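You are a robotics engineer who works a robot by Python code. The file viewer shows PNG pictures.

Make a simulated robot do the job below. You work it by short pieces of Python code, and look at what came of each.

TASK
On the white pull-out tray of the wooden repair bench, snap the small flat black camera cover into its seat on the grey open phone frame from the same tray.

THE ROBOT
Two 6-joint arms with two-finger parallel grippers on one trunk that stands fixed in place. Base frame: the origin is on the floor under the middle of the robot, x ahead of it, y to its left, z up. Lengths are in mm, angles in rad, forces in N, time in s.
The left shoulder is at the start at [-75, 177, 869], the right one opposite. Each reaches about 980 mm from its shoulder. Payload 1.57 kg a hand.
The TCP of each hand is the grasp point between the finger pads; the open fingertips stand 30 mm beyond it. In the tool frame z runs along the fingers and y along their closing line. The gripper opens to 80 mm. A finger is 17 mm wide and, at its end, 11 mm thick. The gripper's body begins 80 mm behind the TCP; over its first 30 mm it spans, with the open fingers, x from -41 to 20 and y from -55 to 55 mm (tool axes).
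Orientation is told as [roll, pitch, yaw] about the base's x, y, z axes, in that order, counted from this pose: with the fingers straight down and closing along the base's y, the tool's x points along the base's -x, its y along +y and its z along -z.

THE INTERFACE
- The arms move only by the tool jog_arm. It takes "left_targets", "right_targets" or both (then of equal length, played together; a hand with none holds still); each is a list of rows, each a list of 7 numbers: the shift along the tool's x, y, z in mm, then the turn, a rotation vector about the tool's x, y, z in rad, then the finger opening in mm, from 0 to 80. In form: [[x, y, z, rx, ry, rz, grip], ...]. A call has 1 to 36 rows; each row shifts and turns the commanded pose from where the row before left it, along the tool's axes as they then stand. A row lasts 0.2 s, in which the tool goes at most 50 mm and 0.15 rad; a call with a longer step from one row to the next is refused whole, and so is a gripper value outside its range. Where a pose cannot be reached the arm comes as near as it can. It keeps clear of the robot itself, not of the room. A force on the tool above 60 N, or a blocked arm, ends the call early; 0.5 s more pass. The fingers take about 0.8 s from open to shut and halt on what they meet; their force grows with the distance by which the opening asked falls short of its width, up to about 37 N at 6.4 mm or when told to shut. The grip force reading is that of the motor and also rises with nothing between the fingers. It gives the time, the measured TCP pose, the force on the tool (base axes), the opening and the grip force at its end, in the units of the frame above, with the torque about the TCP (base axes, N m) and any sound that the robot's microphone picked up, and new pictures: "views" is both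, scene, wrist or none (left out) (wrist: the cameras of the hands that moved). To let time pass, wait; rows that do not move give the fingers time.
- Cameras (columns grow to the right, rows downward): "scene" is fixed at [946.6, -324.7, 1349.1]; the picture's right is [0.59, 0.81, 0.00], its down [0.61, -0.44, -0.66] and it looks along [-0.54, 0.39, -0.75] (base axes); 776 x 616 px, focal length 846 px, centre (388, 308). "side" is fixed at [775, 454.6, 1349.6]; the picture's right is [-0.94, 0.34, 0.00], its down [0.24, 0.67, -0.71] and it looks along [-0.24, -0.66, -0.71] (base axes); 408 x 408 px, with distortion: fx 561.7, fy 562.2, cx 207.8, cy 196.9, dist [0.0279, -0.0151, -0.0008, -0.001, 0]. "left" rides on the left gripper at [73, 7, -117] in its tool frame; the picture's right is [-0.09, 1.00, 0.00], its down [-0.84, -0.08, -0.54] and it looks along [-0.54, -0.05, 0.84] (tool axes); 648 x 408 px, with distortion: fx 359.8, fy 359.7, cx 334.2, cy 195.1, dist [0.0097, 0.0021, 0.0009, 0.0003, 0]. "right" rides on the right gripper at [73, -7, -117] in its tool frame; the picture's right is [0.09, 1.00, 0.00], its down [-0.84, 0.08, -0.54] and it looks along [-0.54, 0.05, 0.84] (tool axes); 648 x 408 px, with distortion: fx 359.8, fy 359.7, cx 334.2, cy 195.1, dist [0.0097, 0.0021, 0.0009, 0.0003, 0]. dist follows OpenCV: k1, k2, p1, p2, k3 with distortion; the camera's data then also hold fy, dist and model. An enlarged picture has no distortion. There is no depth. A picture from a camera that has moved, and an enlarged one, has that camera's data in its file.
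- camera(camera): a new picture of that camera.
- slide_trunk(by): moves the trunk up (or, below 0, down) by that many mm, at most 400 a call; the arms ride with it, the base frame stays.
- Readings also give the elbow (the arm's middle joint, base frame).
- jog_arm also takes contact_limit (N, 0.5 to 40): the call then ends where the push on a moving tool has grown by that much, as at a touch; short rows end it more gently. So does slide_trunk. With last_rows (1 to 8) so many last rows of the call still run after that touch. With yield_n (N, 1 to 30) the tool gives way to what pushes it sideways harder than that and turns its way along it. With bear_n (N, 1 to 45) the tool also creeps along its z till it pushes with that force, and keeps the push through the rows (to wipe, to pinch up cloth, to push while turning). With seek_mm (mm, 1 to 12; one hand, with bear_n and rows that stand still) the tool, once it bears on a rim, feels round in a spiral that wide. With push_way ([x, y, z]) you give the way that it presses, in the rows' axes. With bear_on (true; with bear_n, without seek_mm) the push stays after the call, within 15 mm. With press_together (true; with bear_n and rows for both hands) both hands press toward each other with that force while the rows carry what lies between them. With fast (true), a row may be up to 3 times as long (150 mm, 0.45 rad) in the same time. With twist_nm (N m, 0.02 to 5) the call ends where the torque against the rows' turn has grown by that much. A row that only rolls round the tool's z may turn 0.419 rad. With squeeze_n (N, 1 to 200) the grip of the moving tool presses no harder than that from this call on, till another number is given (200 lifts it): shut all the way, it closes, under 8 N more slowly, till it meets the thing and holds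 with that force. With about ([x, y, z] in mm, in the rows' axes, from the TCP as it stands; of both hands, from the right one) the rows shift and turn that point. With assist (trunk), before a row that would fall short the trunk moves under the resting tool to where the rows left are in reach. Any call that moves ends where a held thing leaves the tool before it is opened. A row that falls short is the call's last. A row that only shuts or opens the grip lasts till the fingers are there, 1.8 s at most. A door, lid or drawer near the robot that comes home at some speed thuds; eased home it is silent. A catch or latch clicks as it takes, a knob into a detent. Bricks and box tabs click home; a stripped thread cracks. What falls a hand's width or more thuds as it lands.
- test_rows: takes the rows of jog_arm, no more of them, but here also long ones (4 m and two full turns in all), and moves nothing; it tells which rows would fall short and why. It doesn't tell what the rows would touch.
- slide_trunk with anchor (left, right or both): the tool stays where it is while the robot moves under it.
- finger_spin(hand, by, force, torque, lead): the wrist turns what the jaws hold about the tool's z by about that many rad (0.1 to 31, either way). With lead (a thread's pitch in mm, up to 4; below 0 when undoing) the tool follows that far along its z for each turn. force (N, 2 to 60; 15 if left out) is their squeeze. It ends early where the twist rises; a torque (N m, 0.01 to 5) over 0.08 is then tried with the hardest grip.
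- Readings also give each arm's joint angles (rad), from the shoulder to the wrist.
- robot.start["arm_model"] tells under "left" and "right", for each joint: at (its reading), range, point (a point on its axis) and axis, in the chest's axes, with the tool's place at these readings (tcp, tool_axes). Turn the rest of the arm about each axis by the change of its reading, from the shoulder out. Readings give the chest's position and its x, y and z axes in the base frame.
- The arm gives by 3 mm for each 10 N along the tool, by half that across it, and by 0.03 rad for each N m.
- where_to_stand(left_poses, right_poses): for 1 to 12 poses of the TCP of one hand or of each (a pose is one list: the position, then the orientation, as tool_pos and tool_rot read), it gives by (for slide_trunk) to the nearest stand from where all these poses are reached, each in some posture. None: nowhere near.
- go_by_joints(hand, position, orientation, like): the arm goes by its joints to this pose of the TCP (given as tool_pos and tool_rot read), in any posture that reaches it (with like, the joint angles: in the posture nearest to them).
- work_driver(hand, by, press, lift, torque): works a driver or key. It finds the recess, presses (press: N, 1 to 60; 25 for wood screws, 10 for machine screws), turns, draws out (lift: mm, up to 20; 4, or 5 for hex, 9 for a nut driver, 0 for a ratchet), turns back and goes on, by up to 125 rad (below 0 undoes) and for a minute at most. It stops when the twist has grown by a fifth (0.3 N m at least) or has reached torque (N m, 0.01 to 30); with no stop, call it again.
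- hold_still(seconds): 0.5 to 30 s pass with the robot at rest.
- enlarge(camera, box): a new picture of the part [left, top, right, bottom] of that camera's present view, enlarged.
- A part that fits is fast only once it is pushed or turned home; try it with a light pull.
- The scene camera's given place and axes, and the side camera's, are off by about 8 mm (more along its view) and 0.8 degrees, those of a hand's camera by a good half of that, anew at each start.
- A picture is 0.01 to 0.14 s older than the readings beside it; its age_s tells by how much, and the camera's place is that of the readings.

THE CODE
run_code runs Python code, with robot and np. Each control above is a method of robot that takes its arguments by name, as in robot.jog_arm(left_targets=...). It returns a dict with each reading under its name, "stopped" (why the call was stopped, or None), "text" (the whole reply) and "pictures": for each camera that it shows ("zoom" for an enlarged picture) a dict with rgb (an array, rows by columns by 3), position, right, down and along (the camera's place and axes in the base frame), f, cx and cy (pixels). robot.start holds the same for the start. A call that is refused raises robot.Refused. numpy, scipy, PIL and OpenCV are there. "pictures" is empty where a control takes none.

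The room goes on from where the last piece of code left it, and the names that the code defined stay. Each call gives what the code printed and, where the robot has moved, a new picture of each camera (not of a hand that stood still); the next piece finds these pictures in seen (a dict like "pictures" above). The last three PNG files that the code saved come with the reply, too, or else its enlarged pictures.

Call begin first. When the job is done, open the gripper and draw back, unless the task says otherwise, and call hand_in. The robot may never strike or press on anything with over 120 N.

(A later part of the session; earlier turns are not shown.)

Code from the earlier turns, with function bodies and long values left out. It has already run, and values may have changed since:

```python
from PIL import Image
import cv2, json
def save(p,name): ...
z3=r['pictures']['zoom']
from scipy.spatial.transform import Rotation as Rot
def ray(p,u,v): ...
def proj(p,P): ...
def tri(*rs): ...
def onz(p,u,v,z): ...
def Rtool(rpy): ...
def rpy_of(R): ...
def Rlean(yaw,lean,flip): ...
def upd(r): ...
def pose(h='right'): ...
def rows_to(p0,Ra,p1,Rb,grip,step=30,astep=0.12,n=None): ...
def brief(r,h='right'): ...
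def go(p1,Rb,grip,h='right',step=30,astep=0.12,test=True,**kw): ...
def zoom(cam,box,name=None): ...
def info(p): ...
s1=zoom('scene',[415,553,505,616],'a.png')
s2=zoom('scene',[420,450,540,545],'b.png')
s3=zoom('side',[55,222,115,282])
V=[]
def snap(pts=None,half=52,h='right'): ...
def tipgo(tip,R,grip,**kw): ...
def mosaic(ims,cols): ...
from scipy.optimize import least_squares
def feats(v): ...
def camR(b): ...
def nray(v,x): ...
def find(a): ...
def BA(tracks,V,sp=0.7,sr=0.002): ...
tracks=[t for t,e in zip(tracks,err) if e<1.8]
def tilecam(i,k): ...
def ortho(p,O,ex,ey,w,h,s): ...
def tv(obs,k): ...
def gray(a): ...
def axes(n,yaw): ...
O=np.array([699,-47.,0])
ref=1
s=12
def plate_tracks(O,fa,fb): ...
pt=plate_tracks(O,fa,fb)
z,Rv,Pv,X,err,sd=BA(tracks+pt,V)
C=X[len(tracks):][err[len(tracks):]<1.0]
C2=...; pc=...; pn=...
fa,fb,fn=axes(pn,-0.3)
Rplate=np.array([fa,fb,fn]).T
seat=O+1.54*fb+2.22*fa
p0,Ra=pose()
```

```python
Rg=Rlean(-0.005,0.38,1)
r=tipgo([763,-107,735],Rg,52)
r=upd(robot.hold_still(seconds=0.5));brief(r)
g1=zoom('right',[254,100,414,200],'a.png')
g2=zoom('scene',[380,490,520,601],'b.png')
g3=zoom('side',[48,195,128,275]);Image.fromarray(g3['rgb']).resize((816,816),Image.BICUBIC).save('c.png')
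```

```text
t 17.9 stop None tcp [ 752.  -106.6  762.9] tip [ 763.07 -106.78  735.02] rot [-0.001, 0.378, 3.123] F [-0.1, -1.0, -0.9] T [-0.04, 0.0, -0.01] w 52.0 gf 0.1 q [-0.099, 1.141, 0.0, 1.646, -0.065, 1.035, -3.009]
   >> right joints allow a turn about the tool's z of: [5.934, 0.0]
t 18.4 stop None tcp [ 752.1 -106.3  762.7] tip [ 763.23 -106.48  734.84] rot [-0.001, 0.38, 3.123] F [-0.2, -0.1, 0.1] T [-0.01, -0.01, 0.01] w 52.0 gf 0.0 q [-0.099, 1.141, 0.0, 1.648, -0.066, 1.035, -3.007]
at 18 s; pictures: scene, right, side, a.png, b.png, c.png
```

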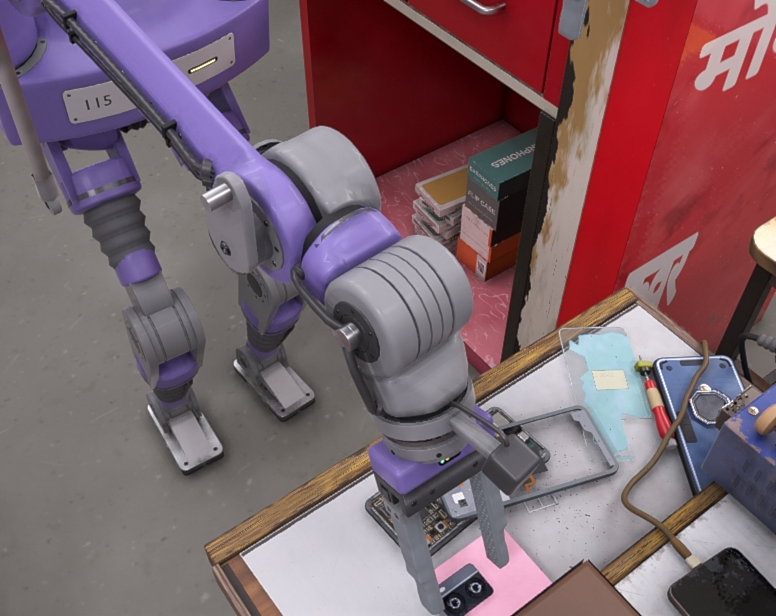

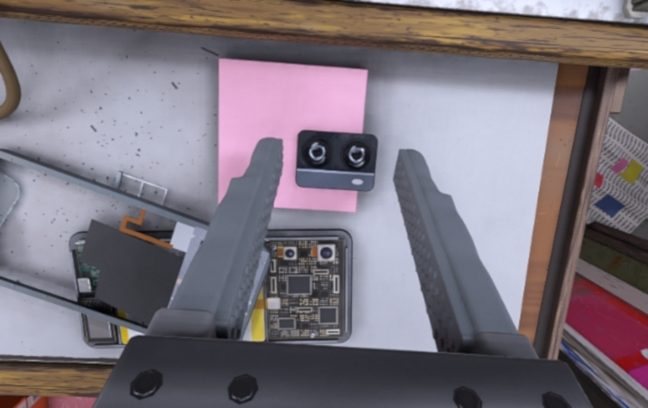

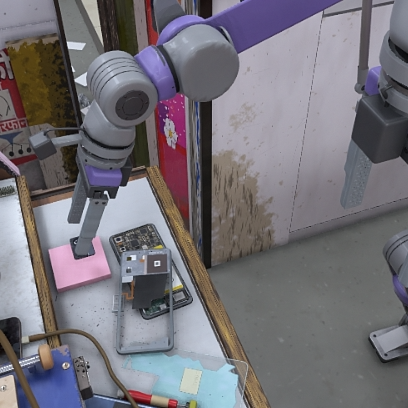

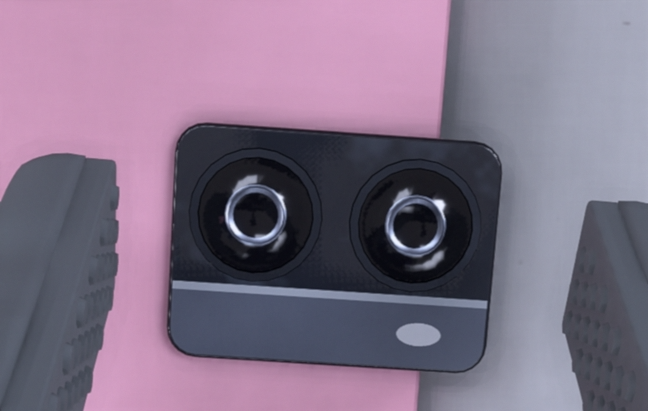

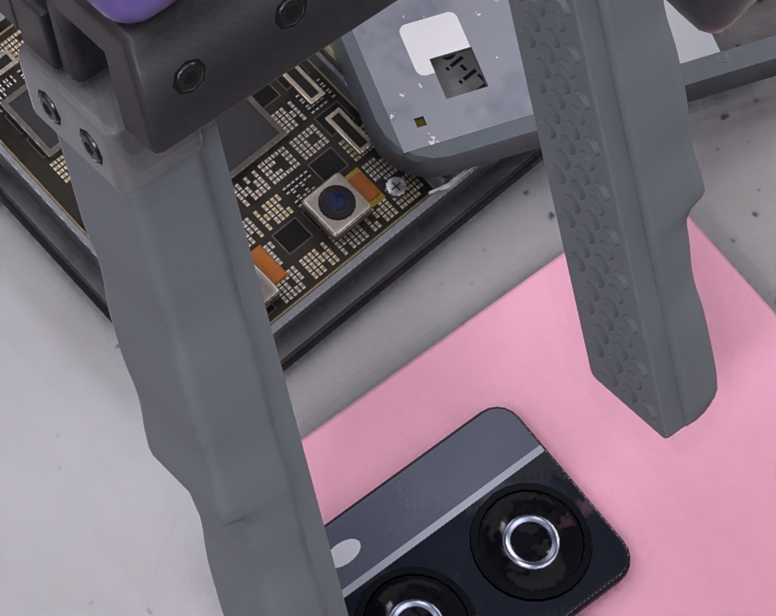

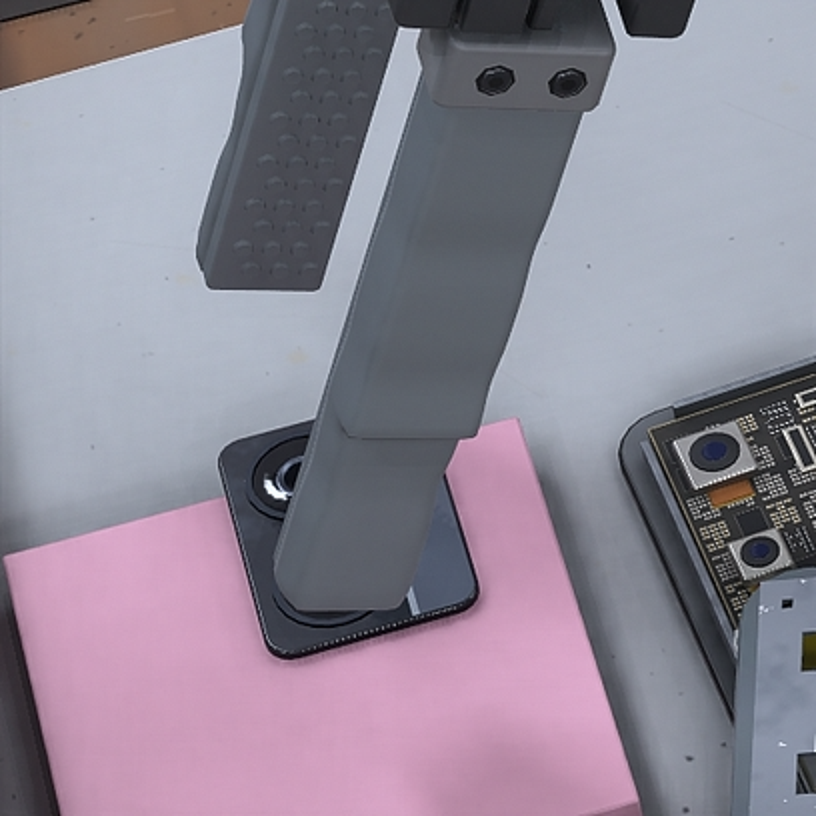

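```python
flash=tv({0:(388.5,268.5),1:(1049.5-648,263),2:(404.5,700-411),3:(1042.5-648,649-411),4:(424,96),5:(1056.5-648,104.5),6:(379.5,668.5-411),7:(1065.5-648,648-411)},'cover')[0]
lensL=tv({0:(231,182),1:(866-648,188),2:(236,596-411),3:(885-648,587-411),4:(252.5,98),6:(200,623-411),7:(888-648,621-411)},'cover')[0]
lensR=tv({0:(370,174),1:(1018-648,161),2:(391,595-411),3:(1015-648,578-411),4:(362,27),6:(347,572-411),7:(1012-648,573-411)},'cover')[0]
padc=tv({0:(400,386),1:(1074-648,393),3:(1066-648,747-411),4:(490,187),5:(1081-648,251),6:(418,793-411),7:(1120-648,748-411)},'cover')[0]
print(flash,lensL,lensR,padc)
def plate_pt(u,v): return O-fb*(u-511.5)/16-fa*(v-447.5)/16
mount=z[:6].copy()
def corr(p,c):
    R=camR(p);R2=R@Rot.from_rotvec(np.array(c[:3])*1e-2).as_matrix();q=dict(p)
    q.update(position=np.array(p['position'])+R@np.array(c[3:6]),right=R2[:,0],down=R2[:,1],along=R2[:,2]);return q
def fitcam(obs,c0=np.zeros(6),sr=1.0,sp=8):
    f=lambda c:np.r_[np.concatenate([(proj(corr(p,c),P)-np.array(uv))/0.8 for p,uv,P in obs]),(c-c0)[:3]/sr,(c-c0)[3:]/sp]
    s=least_squares(f,c0);return s.x,s.fun[:-6]*0.8
sqA,sqB=plate_pt(790.5,255.5),plate_pt(803.5,580.5)
cS,e=fitcam([(s1,(346,504),lensR),(s1,(524,371),lensL),(s1,(232,389),flash),(s1,(108,260),padc),(s2,(232,401),sqA),(s2,(167,266),sqB),(s2,(243,326),plate_pt(708,402)),(s2,(312,361),plate_pt(599,293)),(s2,(264,373),plate_pt(708,293)),(s2,(437,271),plate_pt(266,402)),(s2,(457,317),plate_pt(266,293))]);print(cS,e)
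h2=lambda u,v:((u-0.5)/2,(v-0.5)/2)
cD,e=fitcam([(s3,h2(310,265),lensR),(s3,h2(350,405),lensL),(s3,h2(438,221),flash),(s3,h2(594,190),padc),(g3,h2(787,603),sqA),(z3,(226,124),plate_pt(653.5,347.5)),(z3,(226,154),plate_pt(320.5,347.5))]);print(cD,e)
cW,e=fitcam([(g1,(255.5,215),lensL),(g1,(415.5,226),lensR),(g1,(418.5,334.5),flash)],mount,0.2,0.7);print(cW,mount,e)
p,R=pose()
for nm,rs in (('L front',[ray(corr(g1,cW),115,160),ray(corr(g2,cS),666,437)]),('R front',[ray(corr(g1,cW),588,202),ray(corr(g3,cD),*h2(206,288))])):
    P,e=tri(*rs);print(nm,P,e,R.T@(P-p))
# back corners: on the pad's plane in the tool frame
for nm,rr,y in (('L back',ray(corr(g2,cS),592,374),-26),('R back',ray(corr(g3,cD),*h2(320,291)),26)):
    o,d=rr;o2=R.T@(o-p);d2=R.T@d;Q=o2+d2*(y-o2[1])/d2[1];print(nm,Q,p+R@Q)
```

```text
[ 750.29 -118.08  712.43] [764.71 -95.7  712.43] [ 764.54 -116.55  712.78] [ 733.12 -118.66  710.16]
[1.32 0.57 0.4  7.29 0.14 0.65] [-0.57 -1.4   0.59  1.81 -0.07  1.08  0.71 -1.23  0.34 -0.58  1.23  0.17 -0.49  1.86 -1.06 -1.67 -1.6   0.63 -0.07  0.12  0.74 -0.9 ]
[ 0.19  0.75  0.69 -0.08  3.6  -2.92] [ 0.54 -0.32 -0.4   0.4  -0.    0.18 -0.06 -0.32 -0.12 -0.12  0.6  -0.1  -0.55  0.47]
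[-0.57 -0.34  0.1  -1.4  -2.98 -3.54] [-0.53 -0.36  0.04 -1.6  -3.27 -3.11] [-0.37 -0.61  0.3   0.26  0.1   0.4 ]
L front [771.9  -80.33 738.9 ] [0.0, 0.0] [  9.11 -26.3   29.3 ]
R front [ 770.98 -133.06  738.52] [0.29, 0.29] [ 9.02 26.44 29.62]
L back [ -6.6  -26.    28.93] [757.18 -80.36 733.41]
R back [-7.23 26.   29.51] [ 755.86 -132.34  732.59]
at 18 s; pictures: none, as the robot has not moved
```

```python
def rel(d,grip,rot=(0,0,0),piv=(0,0,30),step=10,astep=0.08,h='right',n=None,extra=0,**kw):
    """shift the pivot (tool frame point) by d and turn about it by rot, both in base axes"""
    p0,Ra=pose(h);Rb=Rot.from_rotvec(rot).as_matrix()@Ra
    p1=p0+Ra@np.array(piv,float)+np.array(d,float)-Rb@np.array(piv,float)
    rows=rows_to(p0,Ra,p1,Rb,grip,step,astep,n)+[[0,0,0,0,0,0,grip]]*extra
    r=upd(robot.jog_arm(**{h+'_targets':rows},**kw));brief(r,h);return r
r=rel([2.5,0.3,-17],50,rot=(0,0,-0.02),piv=(-7,0,29.4),step=5,extra=2,contact_limit=5)
def look3():
    a=zoom('right',[254,90,414,190],'a.png')
    b=zoom('scene',[420,530,528,616],'b.png')
    c=zoom('side',[52,215,116,279]);Image.fromarray(c['rgb']).resize((816,816),Image.BICUBIC).save('c.png')
    return a,b,c
g1,g2,g3=look3()
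```

```text
t 19.8 stop None tcp [ 754.  -105.2  747. ] tip [ 765.1  -105.47  719.13] rot [0.0, 0.379, 3.117] F [0.5, -0.2, -0.6] T [0.03, -0.01, -0.01] w 49.9 gf 0.0 q [-0.099, 1.18, 0.0, 1.658, -0.07, 1.035, -2.998]
   >> right joints allow a turn about the tool's z of: [5.934, 0.0]
at 20 s; pictures: scene, right, side, a.png, b.png, c.png
```

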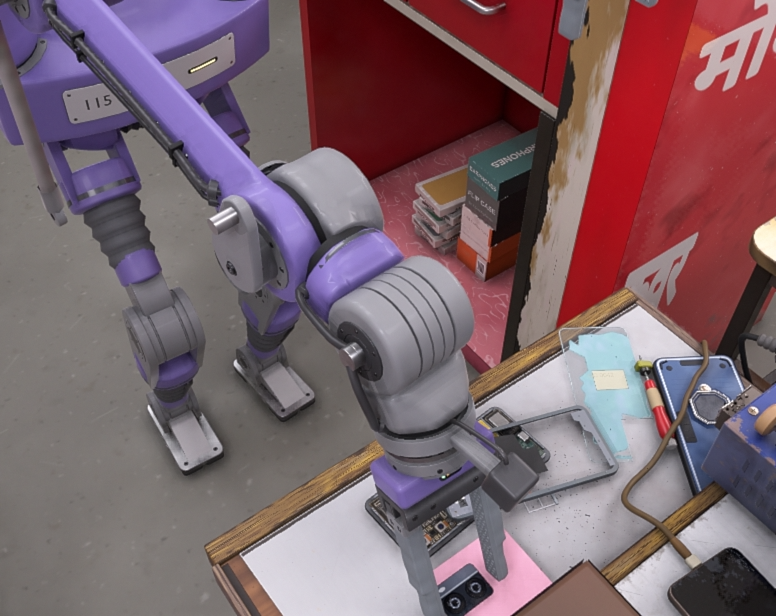

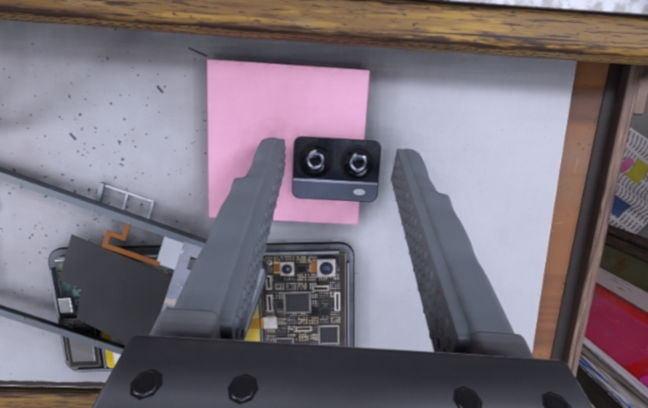

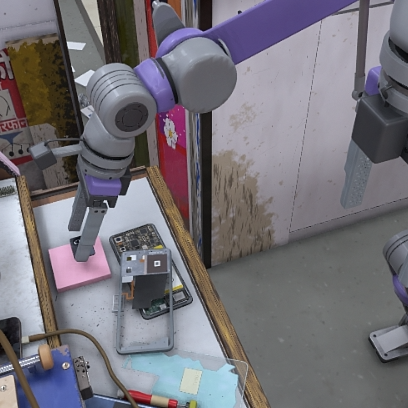

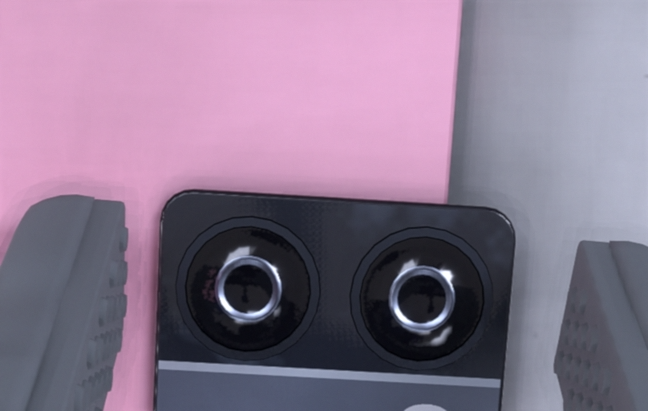

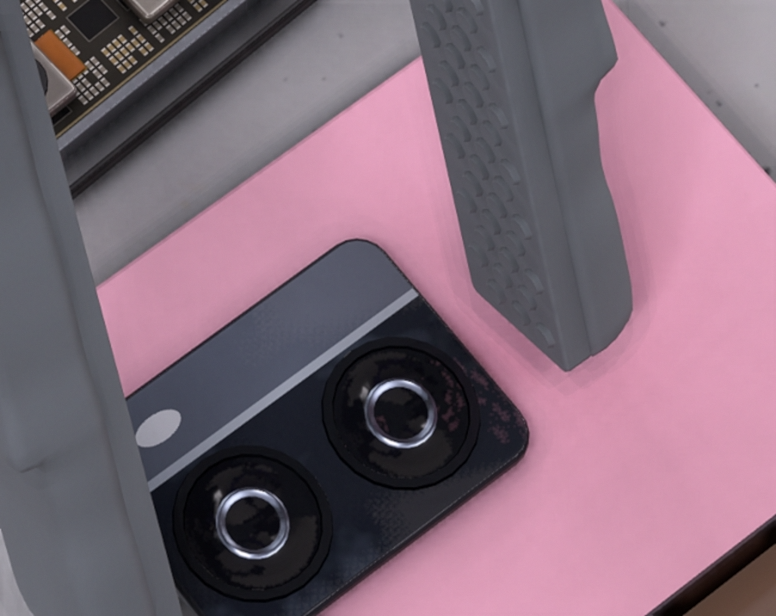

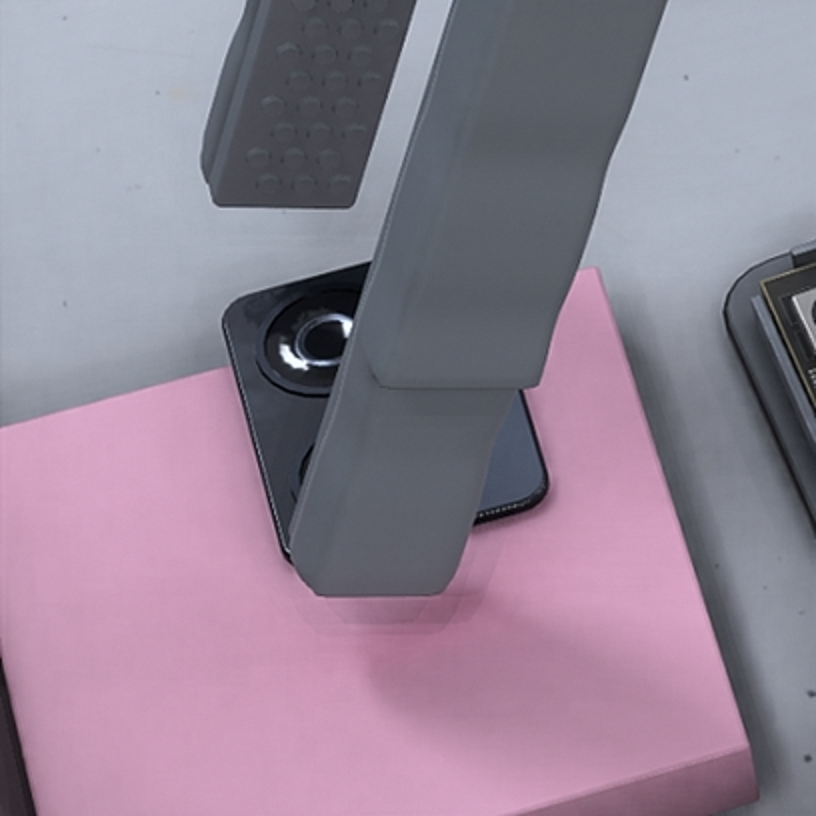

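```python
def fingers(g1,g2,g3,wobs,Lw,Rw,Lf,Lb,Rf,Rb_):
    cW,e=fitcam([(g1,uv,P) for uv,P in wobs],mount,0.15,0.8);print('fit',cW,e)
    p,R=pose();out={}
    for nm,rs in (('Lf',[ray(corr(g1,cW),*Lw),ray(corr(g2,cS),*Lf)]),('Rf',[ray(corr(g1,cW),*Rw),ray(corr(g3,cD),*h2(*Rf))])):
        P,e=tri(*rs);out[nm]=P;print(nm,P,e,R.T@(P-p))
    for nm,rr,k in (('Lb',ray(corr(g2,cS),*Lb),'Lf'),('Rb',ray(corr(g3,cD),*h2(*Rb_)),'Rf')):
        o,d=rr;t=((out[k]-o)@R[:,1])/(d@R[:,1]);P=o+t*d;out[nm]=P;print(nm,P,R.T@(P-p))
    return out
F=fingers(g1,g2,g3,[((248.5,289),lensL),((422,298),lensR)],(124,202),(580,241),(568,371),(473,286),(213,205),(355,208))
```

```text
fit [-0.5  -0.33  0.12 -1.02 -3.71 -3.67] [-0.39 -1.29  0.46  1.25]
Lf [774.52 -81.64 722.44] [0.09, 0.09] [  9.44 -24.06  30.2 ]
Rf [ 773.26 -132.78  722.3 ] [0.16, 0.16] [ 9.38 27.1  30.32]
Lb [759.38 -81.27 716.43] [ -6.86 -24.06  30.17]
Rb [ 757.86 -132.4   715.94] [-7.29 27.1  30.53]
at 20 s; pictures: none, as the robot has not moved
```

```python
def still(t=1.0,h='right'):
    r=upd(robot.hold_still(seconds=t));print('  still F',r[h+'_wrist_force'],'T',r[h+'_wrist_torque'],'tcp',r[h+'_tool_pos'],'w',r[h+'_gripper_width'],[l for l in r['text'].split('\n') if not l.startswith(('time_s','left_','right','trunk travel','chest '))]);return np.array(r[h+'_wrist_force'])
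f0=still(1.5)
r=rel([0.7,0.6,-4.5],50,step=1.5,contact_limit=3);f=still()
for k in range(4):
    if f[2]-f0[2]>0.7:break
    r=rel([0,0,-0.5],50,contact_limit=3);f=still()
g1=zoom('right',[254,115,414,215],'a.png')
g2=zoom('scene',[420,530,528,616],'b.png')
g3=zoom('side',[52,215,116,279]);Image.fromarray(g3['rgb']).resize((816,816),Image.BICUBIC).save('c.png')
```

```text
still F [-0.3, -0.3, -0.6] T [0.01, -0.01, 0.0] tcp [754.0, -105.3, 747.0] w 49.9 []
t 22.4 stop None tcp [ 755.8 -106.   741.8] tip [ 766.9  -106.27  713.93] rot [0.0, 0.379, 3.117] F [-0.5, 0.2, 0.2] T [0.02, -0.04, -0.01] w 49.9 gf 0.1 q [-0.099, 1.19, 0.0, 1.662, -0.07, 1.035, -2.997]
   >> right joints allow a turn about the tool's z of: [5.934, 0.0]
  still F [0.5, -0.3, 0.2] T [0.01, 0.0, 0.0] tcp [755.7, -106.1, 742.0] w 49.9 []
at 23 s; pictures: scene, right, side, a.png, b.png, c.png
```

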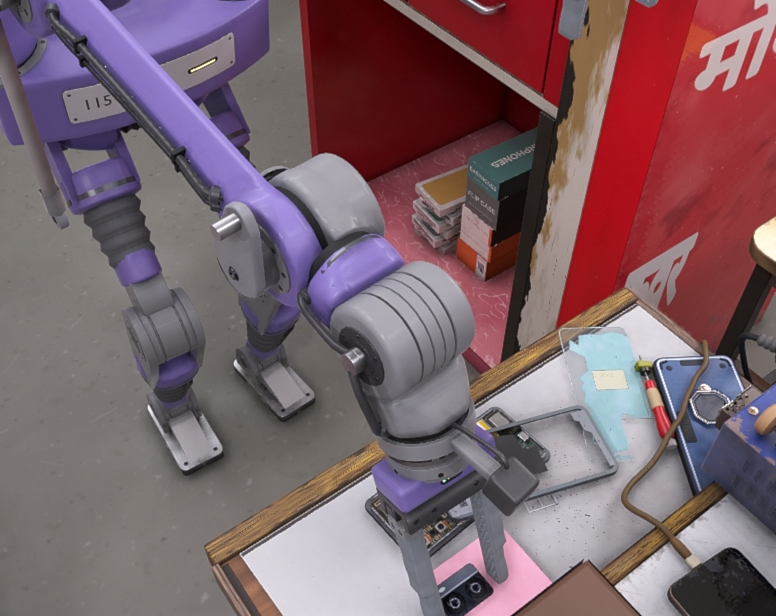

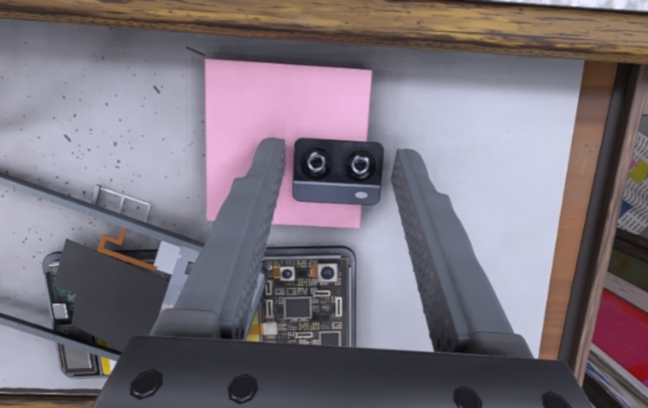

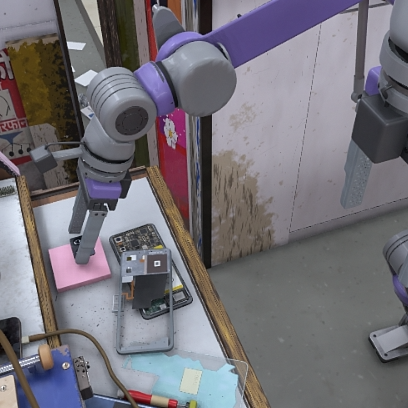

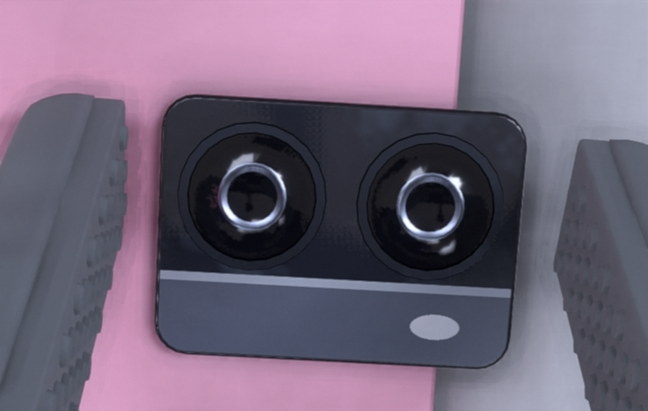

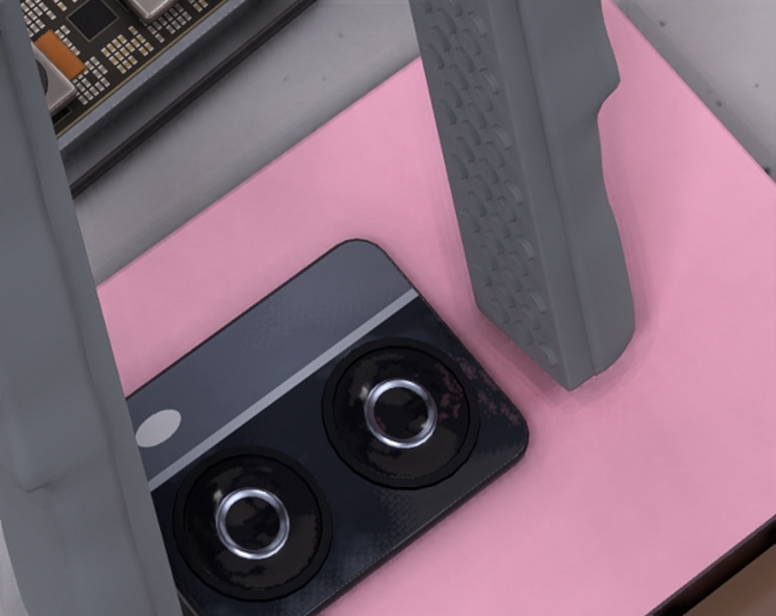

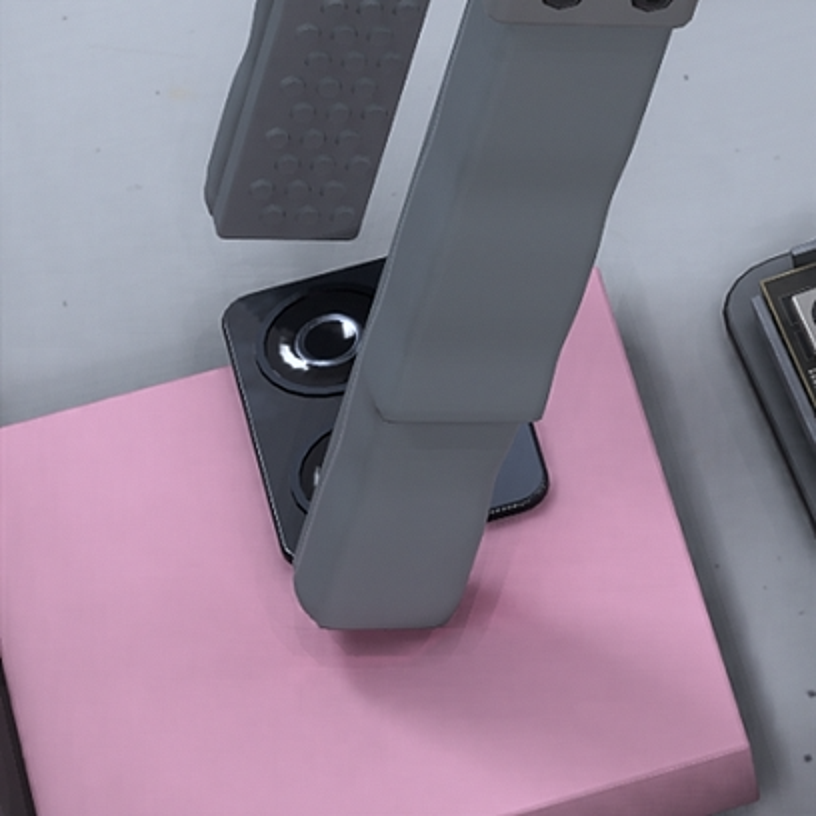

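```python
F=fingers(g1,g2,g3,[((253.5,197),lensL),((430.5,206),lensR),((434.5,327.5),flash)],(124,101),(580,140),(570,390),(477,306),(217,237),(358,240))
f0=still(2)
for k in range(5):
    r=rel([0,0,-0.5],50,contact_limit=3);f=still(1.5)
    if f[2]>1.3:break
g1=zoom('right',[254,115,414,215],'a.png')
g2=zoom('scene',[420,530,528,616],'b.png')
g3=zoom('side',[52,215,116,279]);Image.fromarray(g3['rgb']).resize((816,816),Image.BICUBIC).save('c.png')
```

```text
fit [-0.57 -0.34  0.1  -1.2  -2.47 -4.05] [-1.   -1.2   0.68  1.55  0.37 -0.25]
Lf [775.01 -81.05 717.71] [0.0, 0.0] [  8.33 -25.56  29.46]
Rf [ 773.77 -132.23  717.44] [0.13, 0.13] [ 8.34 25.64 29.76]
Lb [759.96 -80.64 711.66] [ -7.89 -25.56  29.51]
Rb [ 758.4  -131.82  711.08] [-8.3  25.64 29.98]
  still F [0.1, -0.6, -0.9] T [0.0, 0.02, 0.02] tcp [755.7, -106.1, 742.0] w 49.9 []
t 25.8 stop None tcp [ 755.7 -106.1  742. ] tip [ 766.8  -106.4   714.13] rot [0.0, 0.379, 3.115] F [-0.3, 0.6, 0.7] T [-0.02, -0.02, -0.02] w 49.9 gf 0.0 q [-0.099, 1.19, 0.0, 1.662, -0.07, 1.035, -2.997]
   >> right joints allow a turn about the tool's z of: [5.934, 0.0]
  still F [-1.0, -0.3, 0.2] T [0.0, 0.0, -0.01] tcp [755.7, -106.1, 742.0] w 49.9 []
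t 27.7 stop None tcp [ 755.7 -106.1  741.4] tip [ 766.8  -106.34  713.53] rot [-0.002, 0.379, 3.115] F [0.2, 0.0, 1.1] T [0.04, -0.02, -0.01] w 49.9 gf 0.0 q [-0.099, 1.192, 0.0, 1.663, -0.07, 1.035, -2.997]
   >> right joints allow a turn about the tool's z of: [5.934, 0.0]
  still F [0.2, 0.1, 0.2] T [0.02, -0.01, -0.02] tcp [755.7, -106.1, 741.4] w 49.9 []
t 29.6 stop None tcp [ 755.6 -106.1  741.3] tip [ 766.73 -106.34  713.44] rot [-0.002, 0.38, 3.115] F [0.3, -0.3, 3.4] T [0.04, -0.04, -0.02] w 49.9 gf 0.1 q [-0.099, 1.192, 0.0, 1.663, -0.068, 1.035, -2.997]
   >> right joints allow a turn about the tool's z of: [5.934, 0.0]
  still F [0.3, 0.3, 2.1] T [0.06, -0.02, -0.04] tcp [755.5, -105.1, 739.9] w 49.9 []
at 31 s; pictures: scene, side, a.png, b.png, c.png
```

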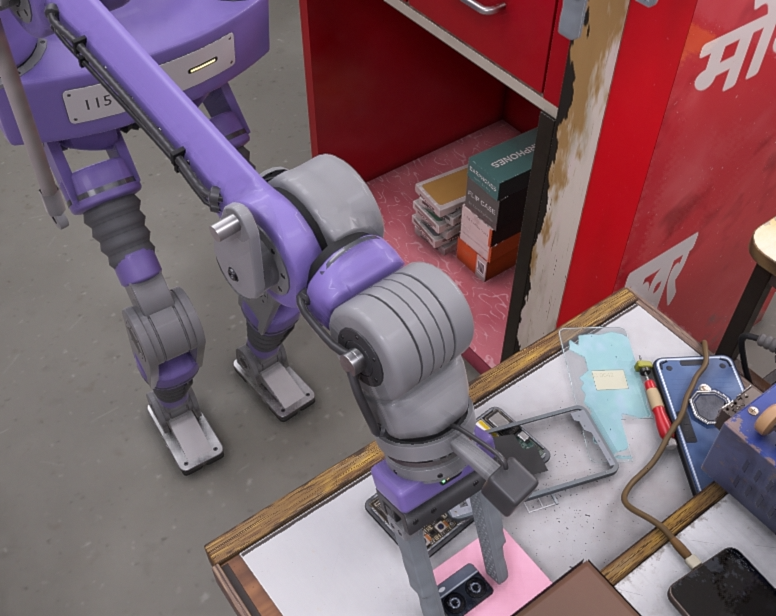

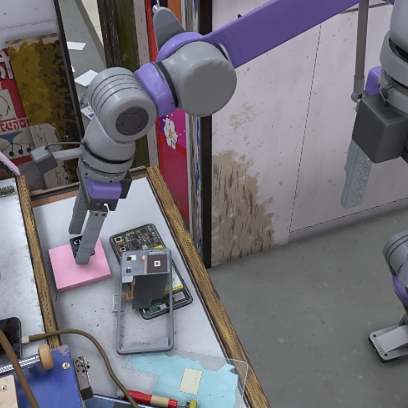

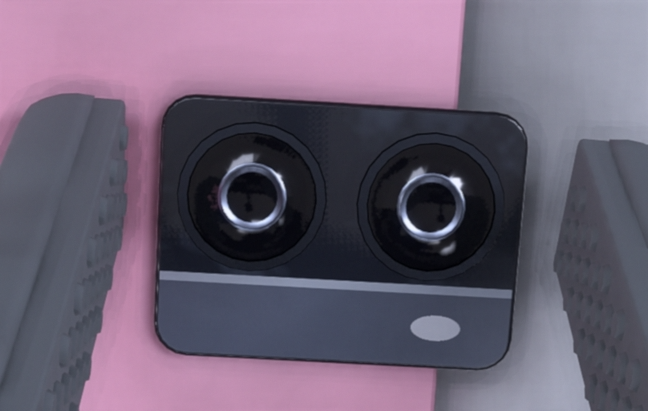

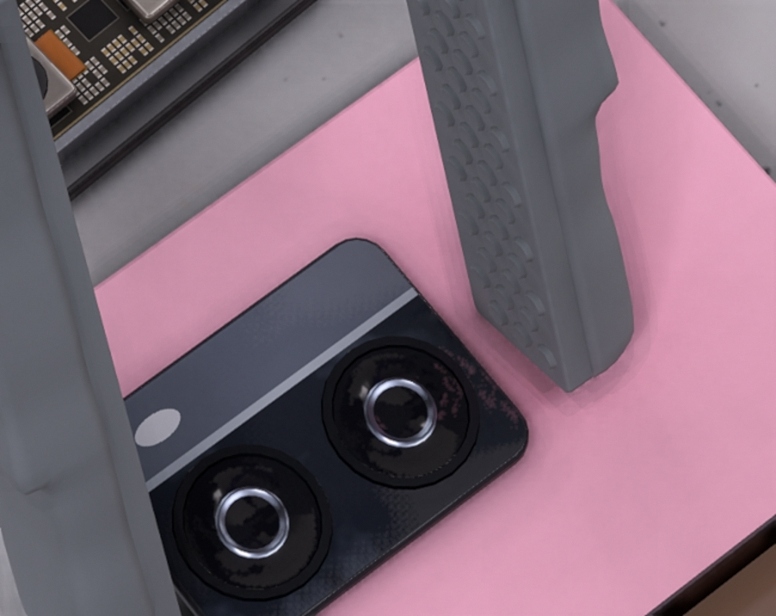

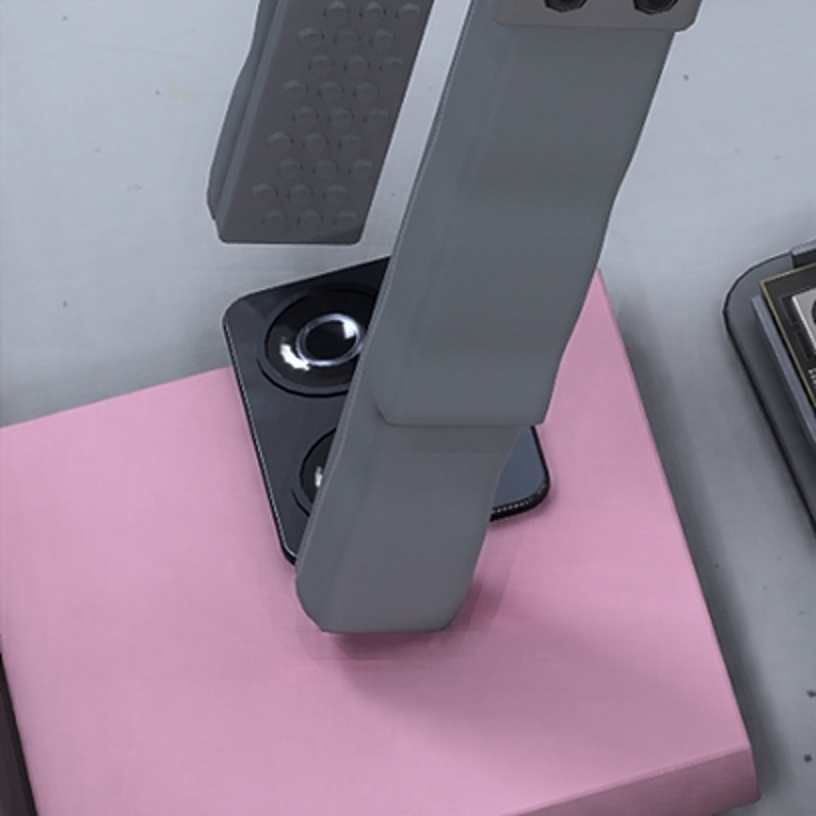

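```python
r=rel([0,0,0.3],50);f=still(1.0)
r=upd(robot.jog_arm(right_targets=[[0,0,0,0,0,0,0]]*3,squeeze_n=13));brief(r);f=still(1.0)
g1=zoom('right',[254,115,414,215],'a.png')
g2=zoom('scene',[420,530,528,616],'b.png')
g3=zoom('side',[52,215,116,279]);Image.fromarray(g3['rgb']).resize((816,816),Image.BICUBIC).save('c.png')
```

```text
t 31.4 stop None tcp [ 755.5 -105.1  739.9] tip [ 766.63 -105.31  712.04] rot [-0.003, 0.38, 3.115] F [0.3, -0.3, 2.8] T [0.02, -0.03, -0.02] w 49.9 gf 0.1 q [-0.099, 1.19, 0.0, 1.665, -0.068, 1.033, -2.997]
   >> right joints allow a turn about the tool's z of: [5.934, 0.0]
  still F [1.2, -0.3, 2.3] T [0.06, -0.06, -0.02] tcp [755.4, -105.1, 739.9] w 49.9 []
t 34.0 stop None tcp [ 755.4 -104.7  739.9] tip [ 766.53 -104.93  712.04] rot [-0.003, 0.38, 3.113] F [1.6, -1.2, 3.0] T [0.05, -0.05, 0.0] w 42.3 gf 10.4 q [-0.099, 1.19, 0.0, 1.665, -0.066, 1.033, -2.995]
   >> right joints allow a turn about the tool's z of: [5.934, 0.0]
  still F [0.6, -0.3, 1.6] T [0.07, -0.04, -0.01] tcp [755.4, -104.7, 739.9] w 42.3 []
at 35 s; pictures: scene, right, side, a.png, b.png, c.png
```

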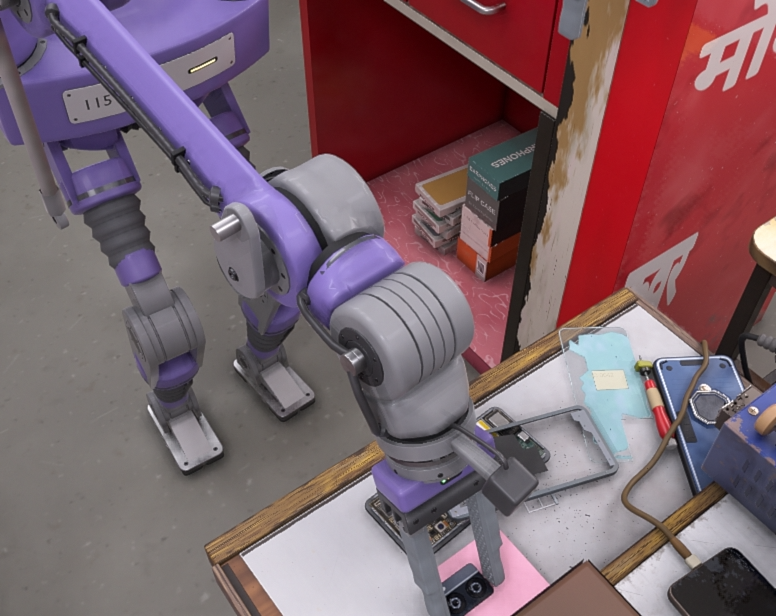

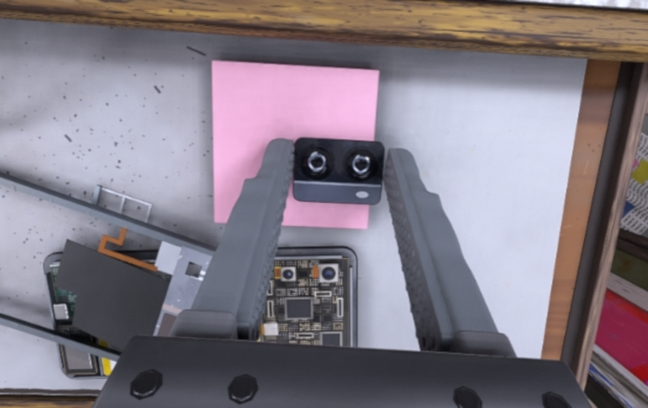

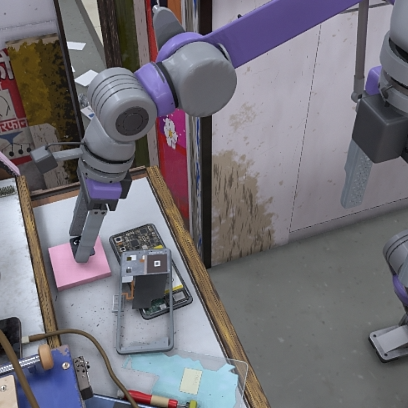

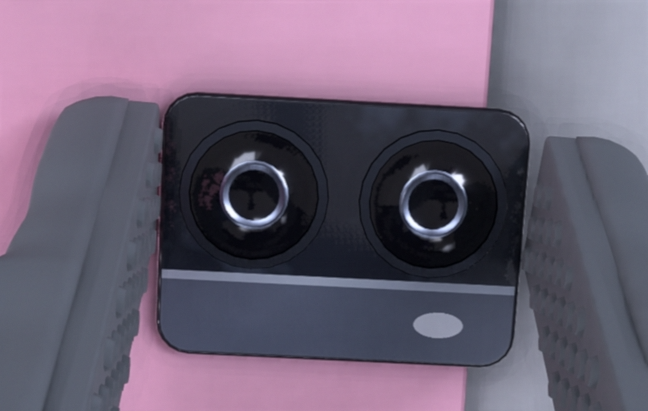

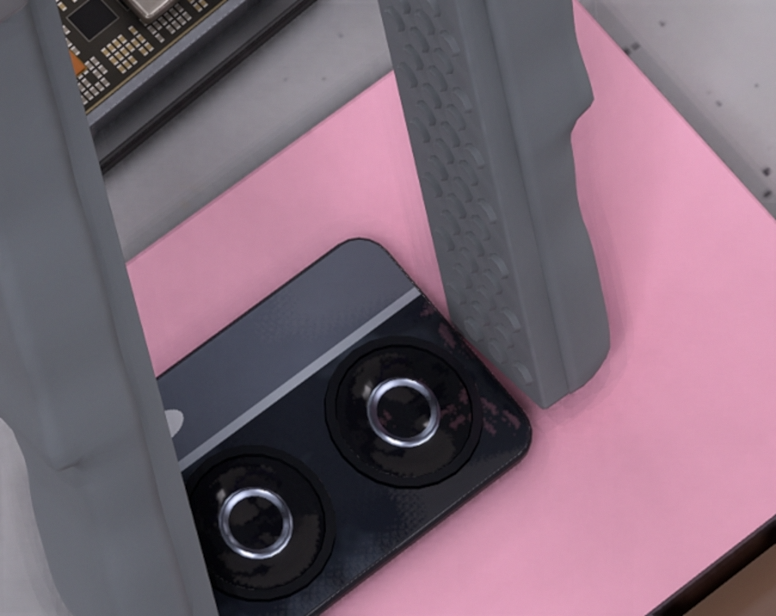

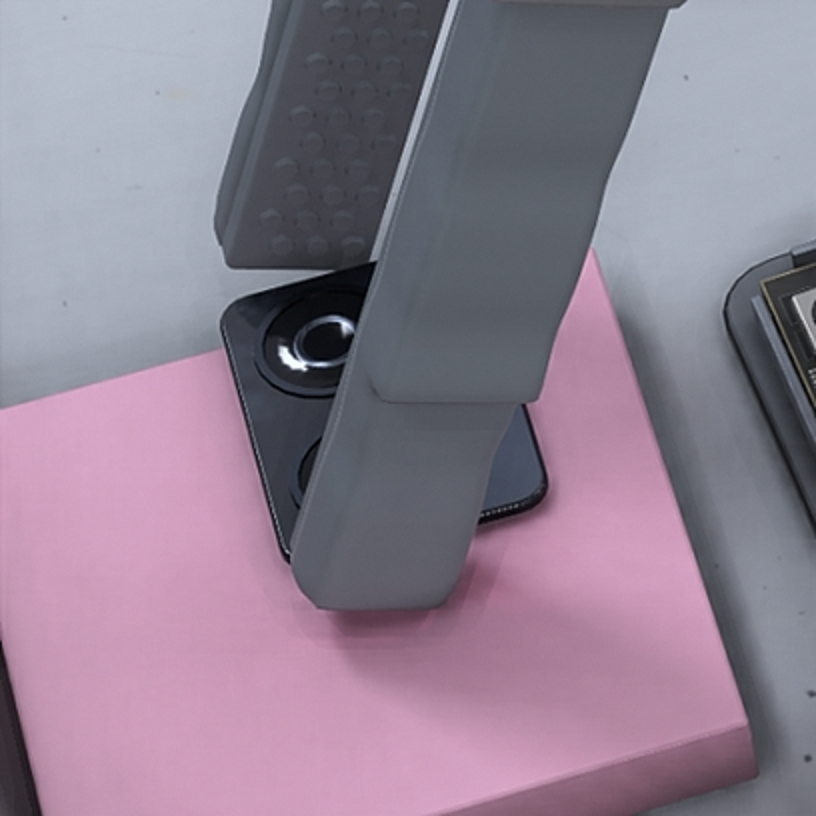

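```python
gpick=g1
r=rel([0,0,6],0,step=1.5);f=still(0.5)
g1=zoom('right',[254,115,414,215],'a.png')
g2=zoom('scene',[420,530,528,616],'b.png')
g3=zoom('side',[52,215,116,279]);Image.fromarray(g3['rgb']).resize((816,816),Image.BICUBIC).save('c.png')
```

```text
t 36.2 stop None tcp [ 753.7 -105.2  746.1] tip [ 764.8  -105.47  718.23] rot [-0.002, 0.379, 3.112] F [-0.4, 0.1, 0.8] T [-0.01, 0.02, 0.02] w 42.3 gf 10.5 q [-0.099, 1.185, 0.0, 1.653, -0.068, 1.035, -2.995]
   >> right joints allow a turn about the tool's z of: [5.934, 0.0]
  still F [-0.3, 0.5, 0.1] T [0.01, 0.01, -0.02] tcp [753.7, -105.0, 746.1] w 42.3 []
at 37 s; pictures: scene, right, side, a.png, b.png, c.png
```

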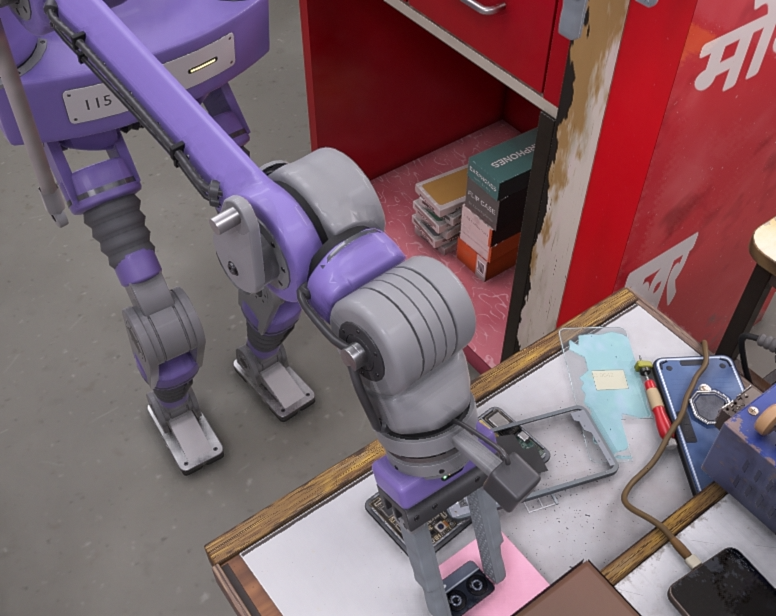

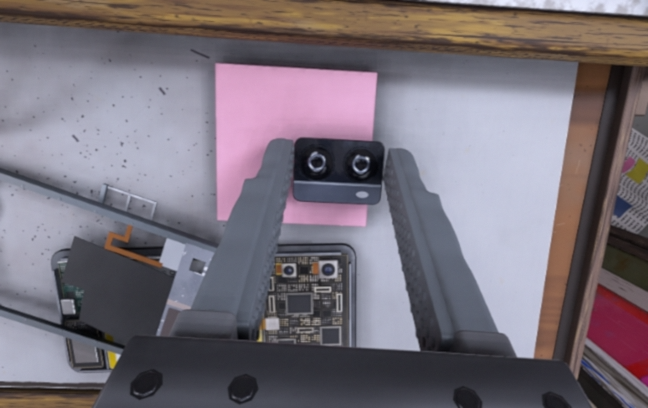

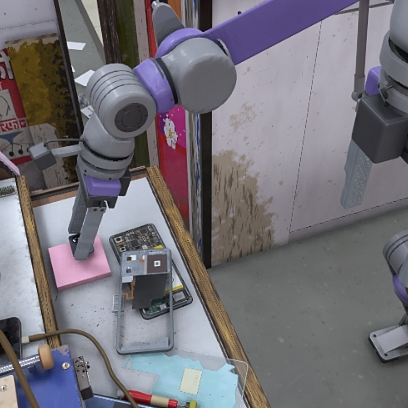

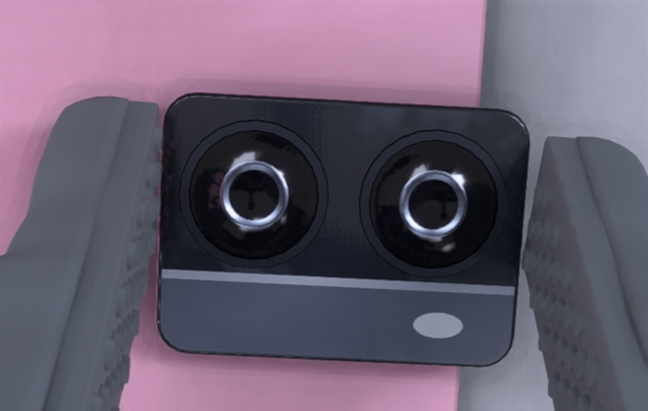

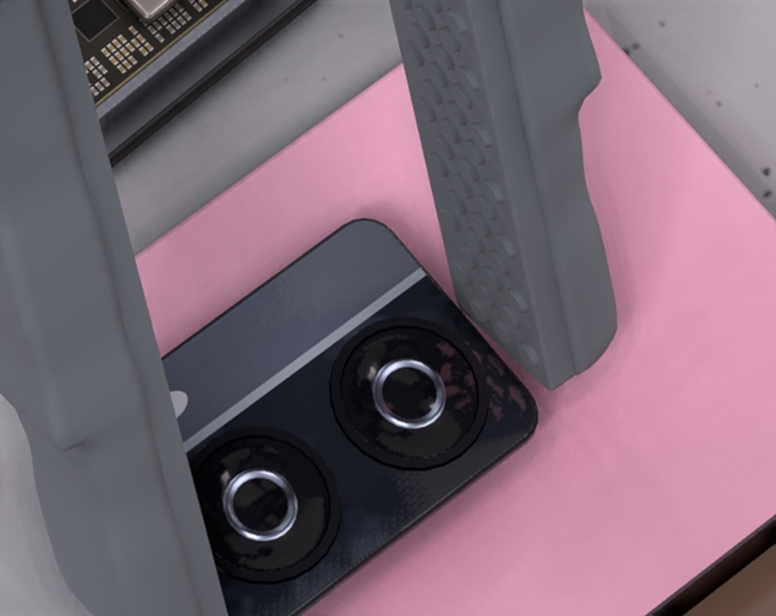

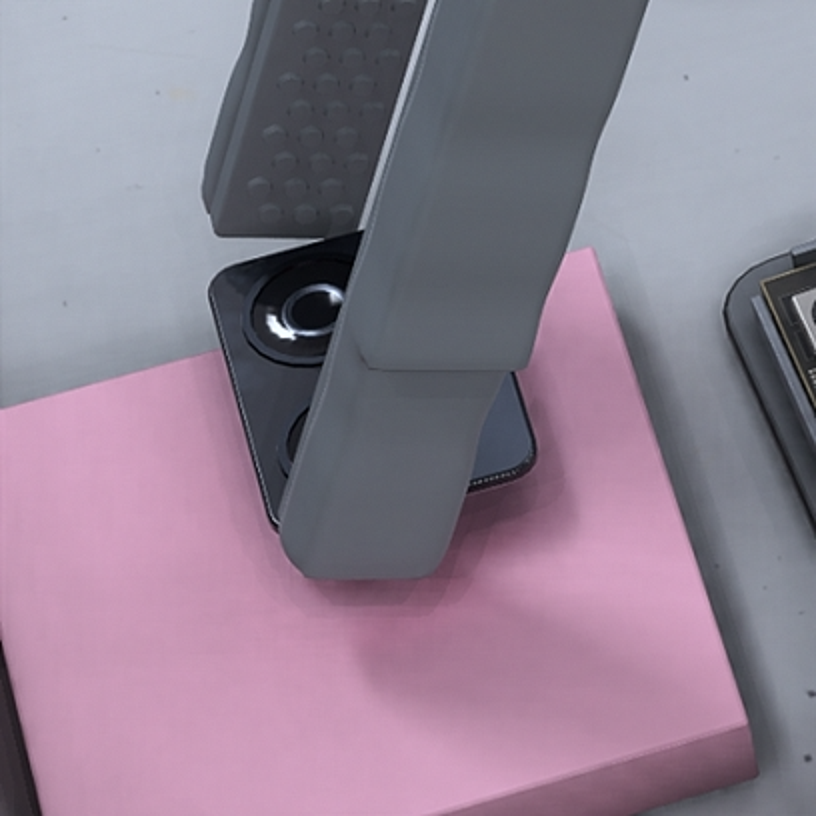

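```python
# cover model: origin in the middle of its top face; a toward the lenses, b along its length (+y)
CM={'L':np.array([4.03,10.42,0.15]),'R':np.array([4.03,-10.42,0.15]),'F':np.array([-10.27,-12.0,0.])}
def cover_in_cam(g,obs,Rprior,sr=0.004):
    """pose of the cover in the (corrected) camera's frame"""
    def f(x):
        Rc=Rprior@Rot.from_rotvec(x[:3]).as_matrix();o=[]
        for k,uv in obs.items():
            c=Rc@CM[k]+x[3:];o+=list((np.array([g['cx']+g['f']*c[0]/c[2],g['cy']+g['f']*c[1]/c[2]])-uv)/0.5)
        return np.r_[o,x[:2]/sr]
    s=least_squares(f,np.r_[0,0,0,0,0,160.]);return Rprior@Rot.from_rotvec(s.x[:3]).as_matrix(),s.x[3:],s.fun
gp=corr(gpick,mount);Rcp=camR(gp)
Rcc,tcc,e=cover_in_cam(gpick,{'L':(255.5,195.5),'R':(433.5,203),'F':(438,325.5)},Rcp.T)
print(tcc,e,'world',gp['position']+Rcp@tcc,Rot.from_matrix(Rcp@Rcc).as_rotvec().round(4).tolist())
p,R=pose();gq=corr(g1,mount);Rq=camR(gq)
cw=gq['position']+Rq@tcc;Rw=Rq@Rcc
ct=R.T@(cw-p);Rct=R.T@Rw;print('cover in tool',ct)
def move_cover(cw,Rw,ctarget,Rtarget,**kw):
    rv=Rot.from_matrix(Rtarget@Rw.T).as_rotvec()
    return rel(np.array(ctarget)-cw,0,rot=rv,piv=ct,**kw)
r=rel([0,0,20],0,step=7)
cw=cw+[0,0,20]
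r=move_cover(cw,Rw,seat+fn*(2.3+22),Rplate,step=10,astep=0.04,extra=2)
h1=zoom('right',[254,115,414,215],'a.png')
h2_=zoom('right',[244,180,424,293],'b.png')
h3=zoom('scene',[410,430,560,549],'c.png')
```

```text
[  2.07 -10.94 170.69] [-1.04 -0.74  0.15  2.39  0.92 -1.68  0.07  0.24] world [ 761.74 -105.95  710.7 ] [0.0003, 0.001, 0.004]
cover in tool [-4.45  0.12 29.81]
t 37.6 stop None tcp [ 755.8 -105.6  765.1] tip [ 766.9  -105.87  737.23] rot [-0.002, 0.379, 3.112] F [0.1, 0.2, -0.1] T [0.01, 0.0, -0.02] w 42.3 gf 10.8 q [-0.101, 1.157, 0.0, 1.62, -0.07, 1.035, -2.995]
   >> right joints allow a turn about the tool's z of: [5.934, 0.0]
t 39.9 stop None tcp [698.8 -43.4 767.8] tip [707.87 -47.94 739.57] rot [0.052, 0.341, 2.832] F [-0.4, 0.5, 0.6] T [0.0, 0.0, 0.0] w 42.3 gf 10.7 q [-0.239, 1.03, 0.0, 1.751, -0.281, 1.159, -2.512]
   >> right joints allow a turn about the tool's z of: [5.411, -0.349]
at 40 s; pictures: scene, right, side, a.png, b.png, c.png
```

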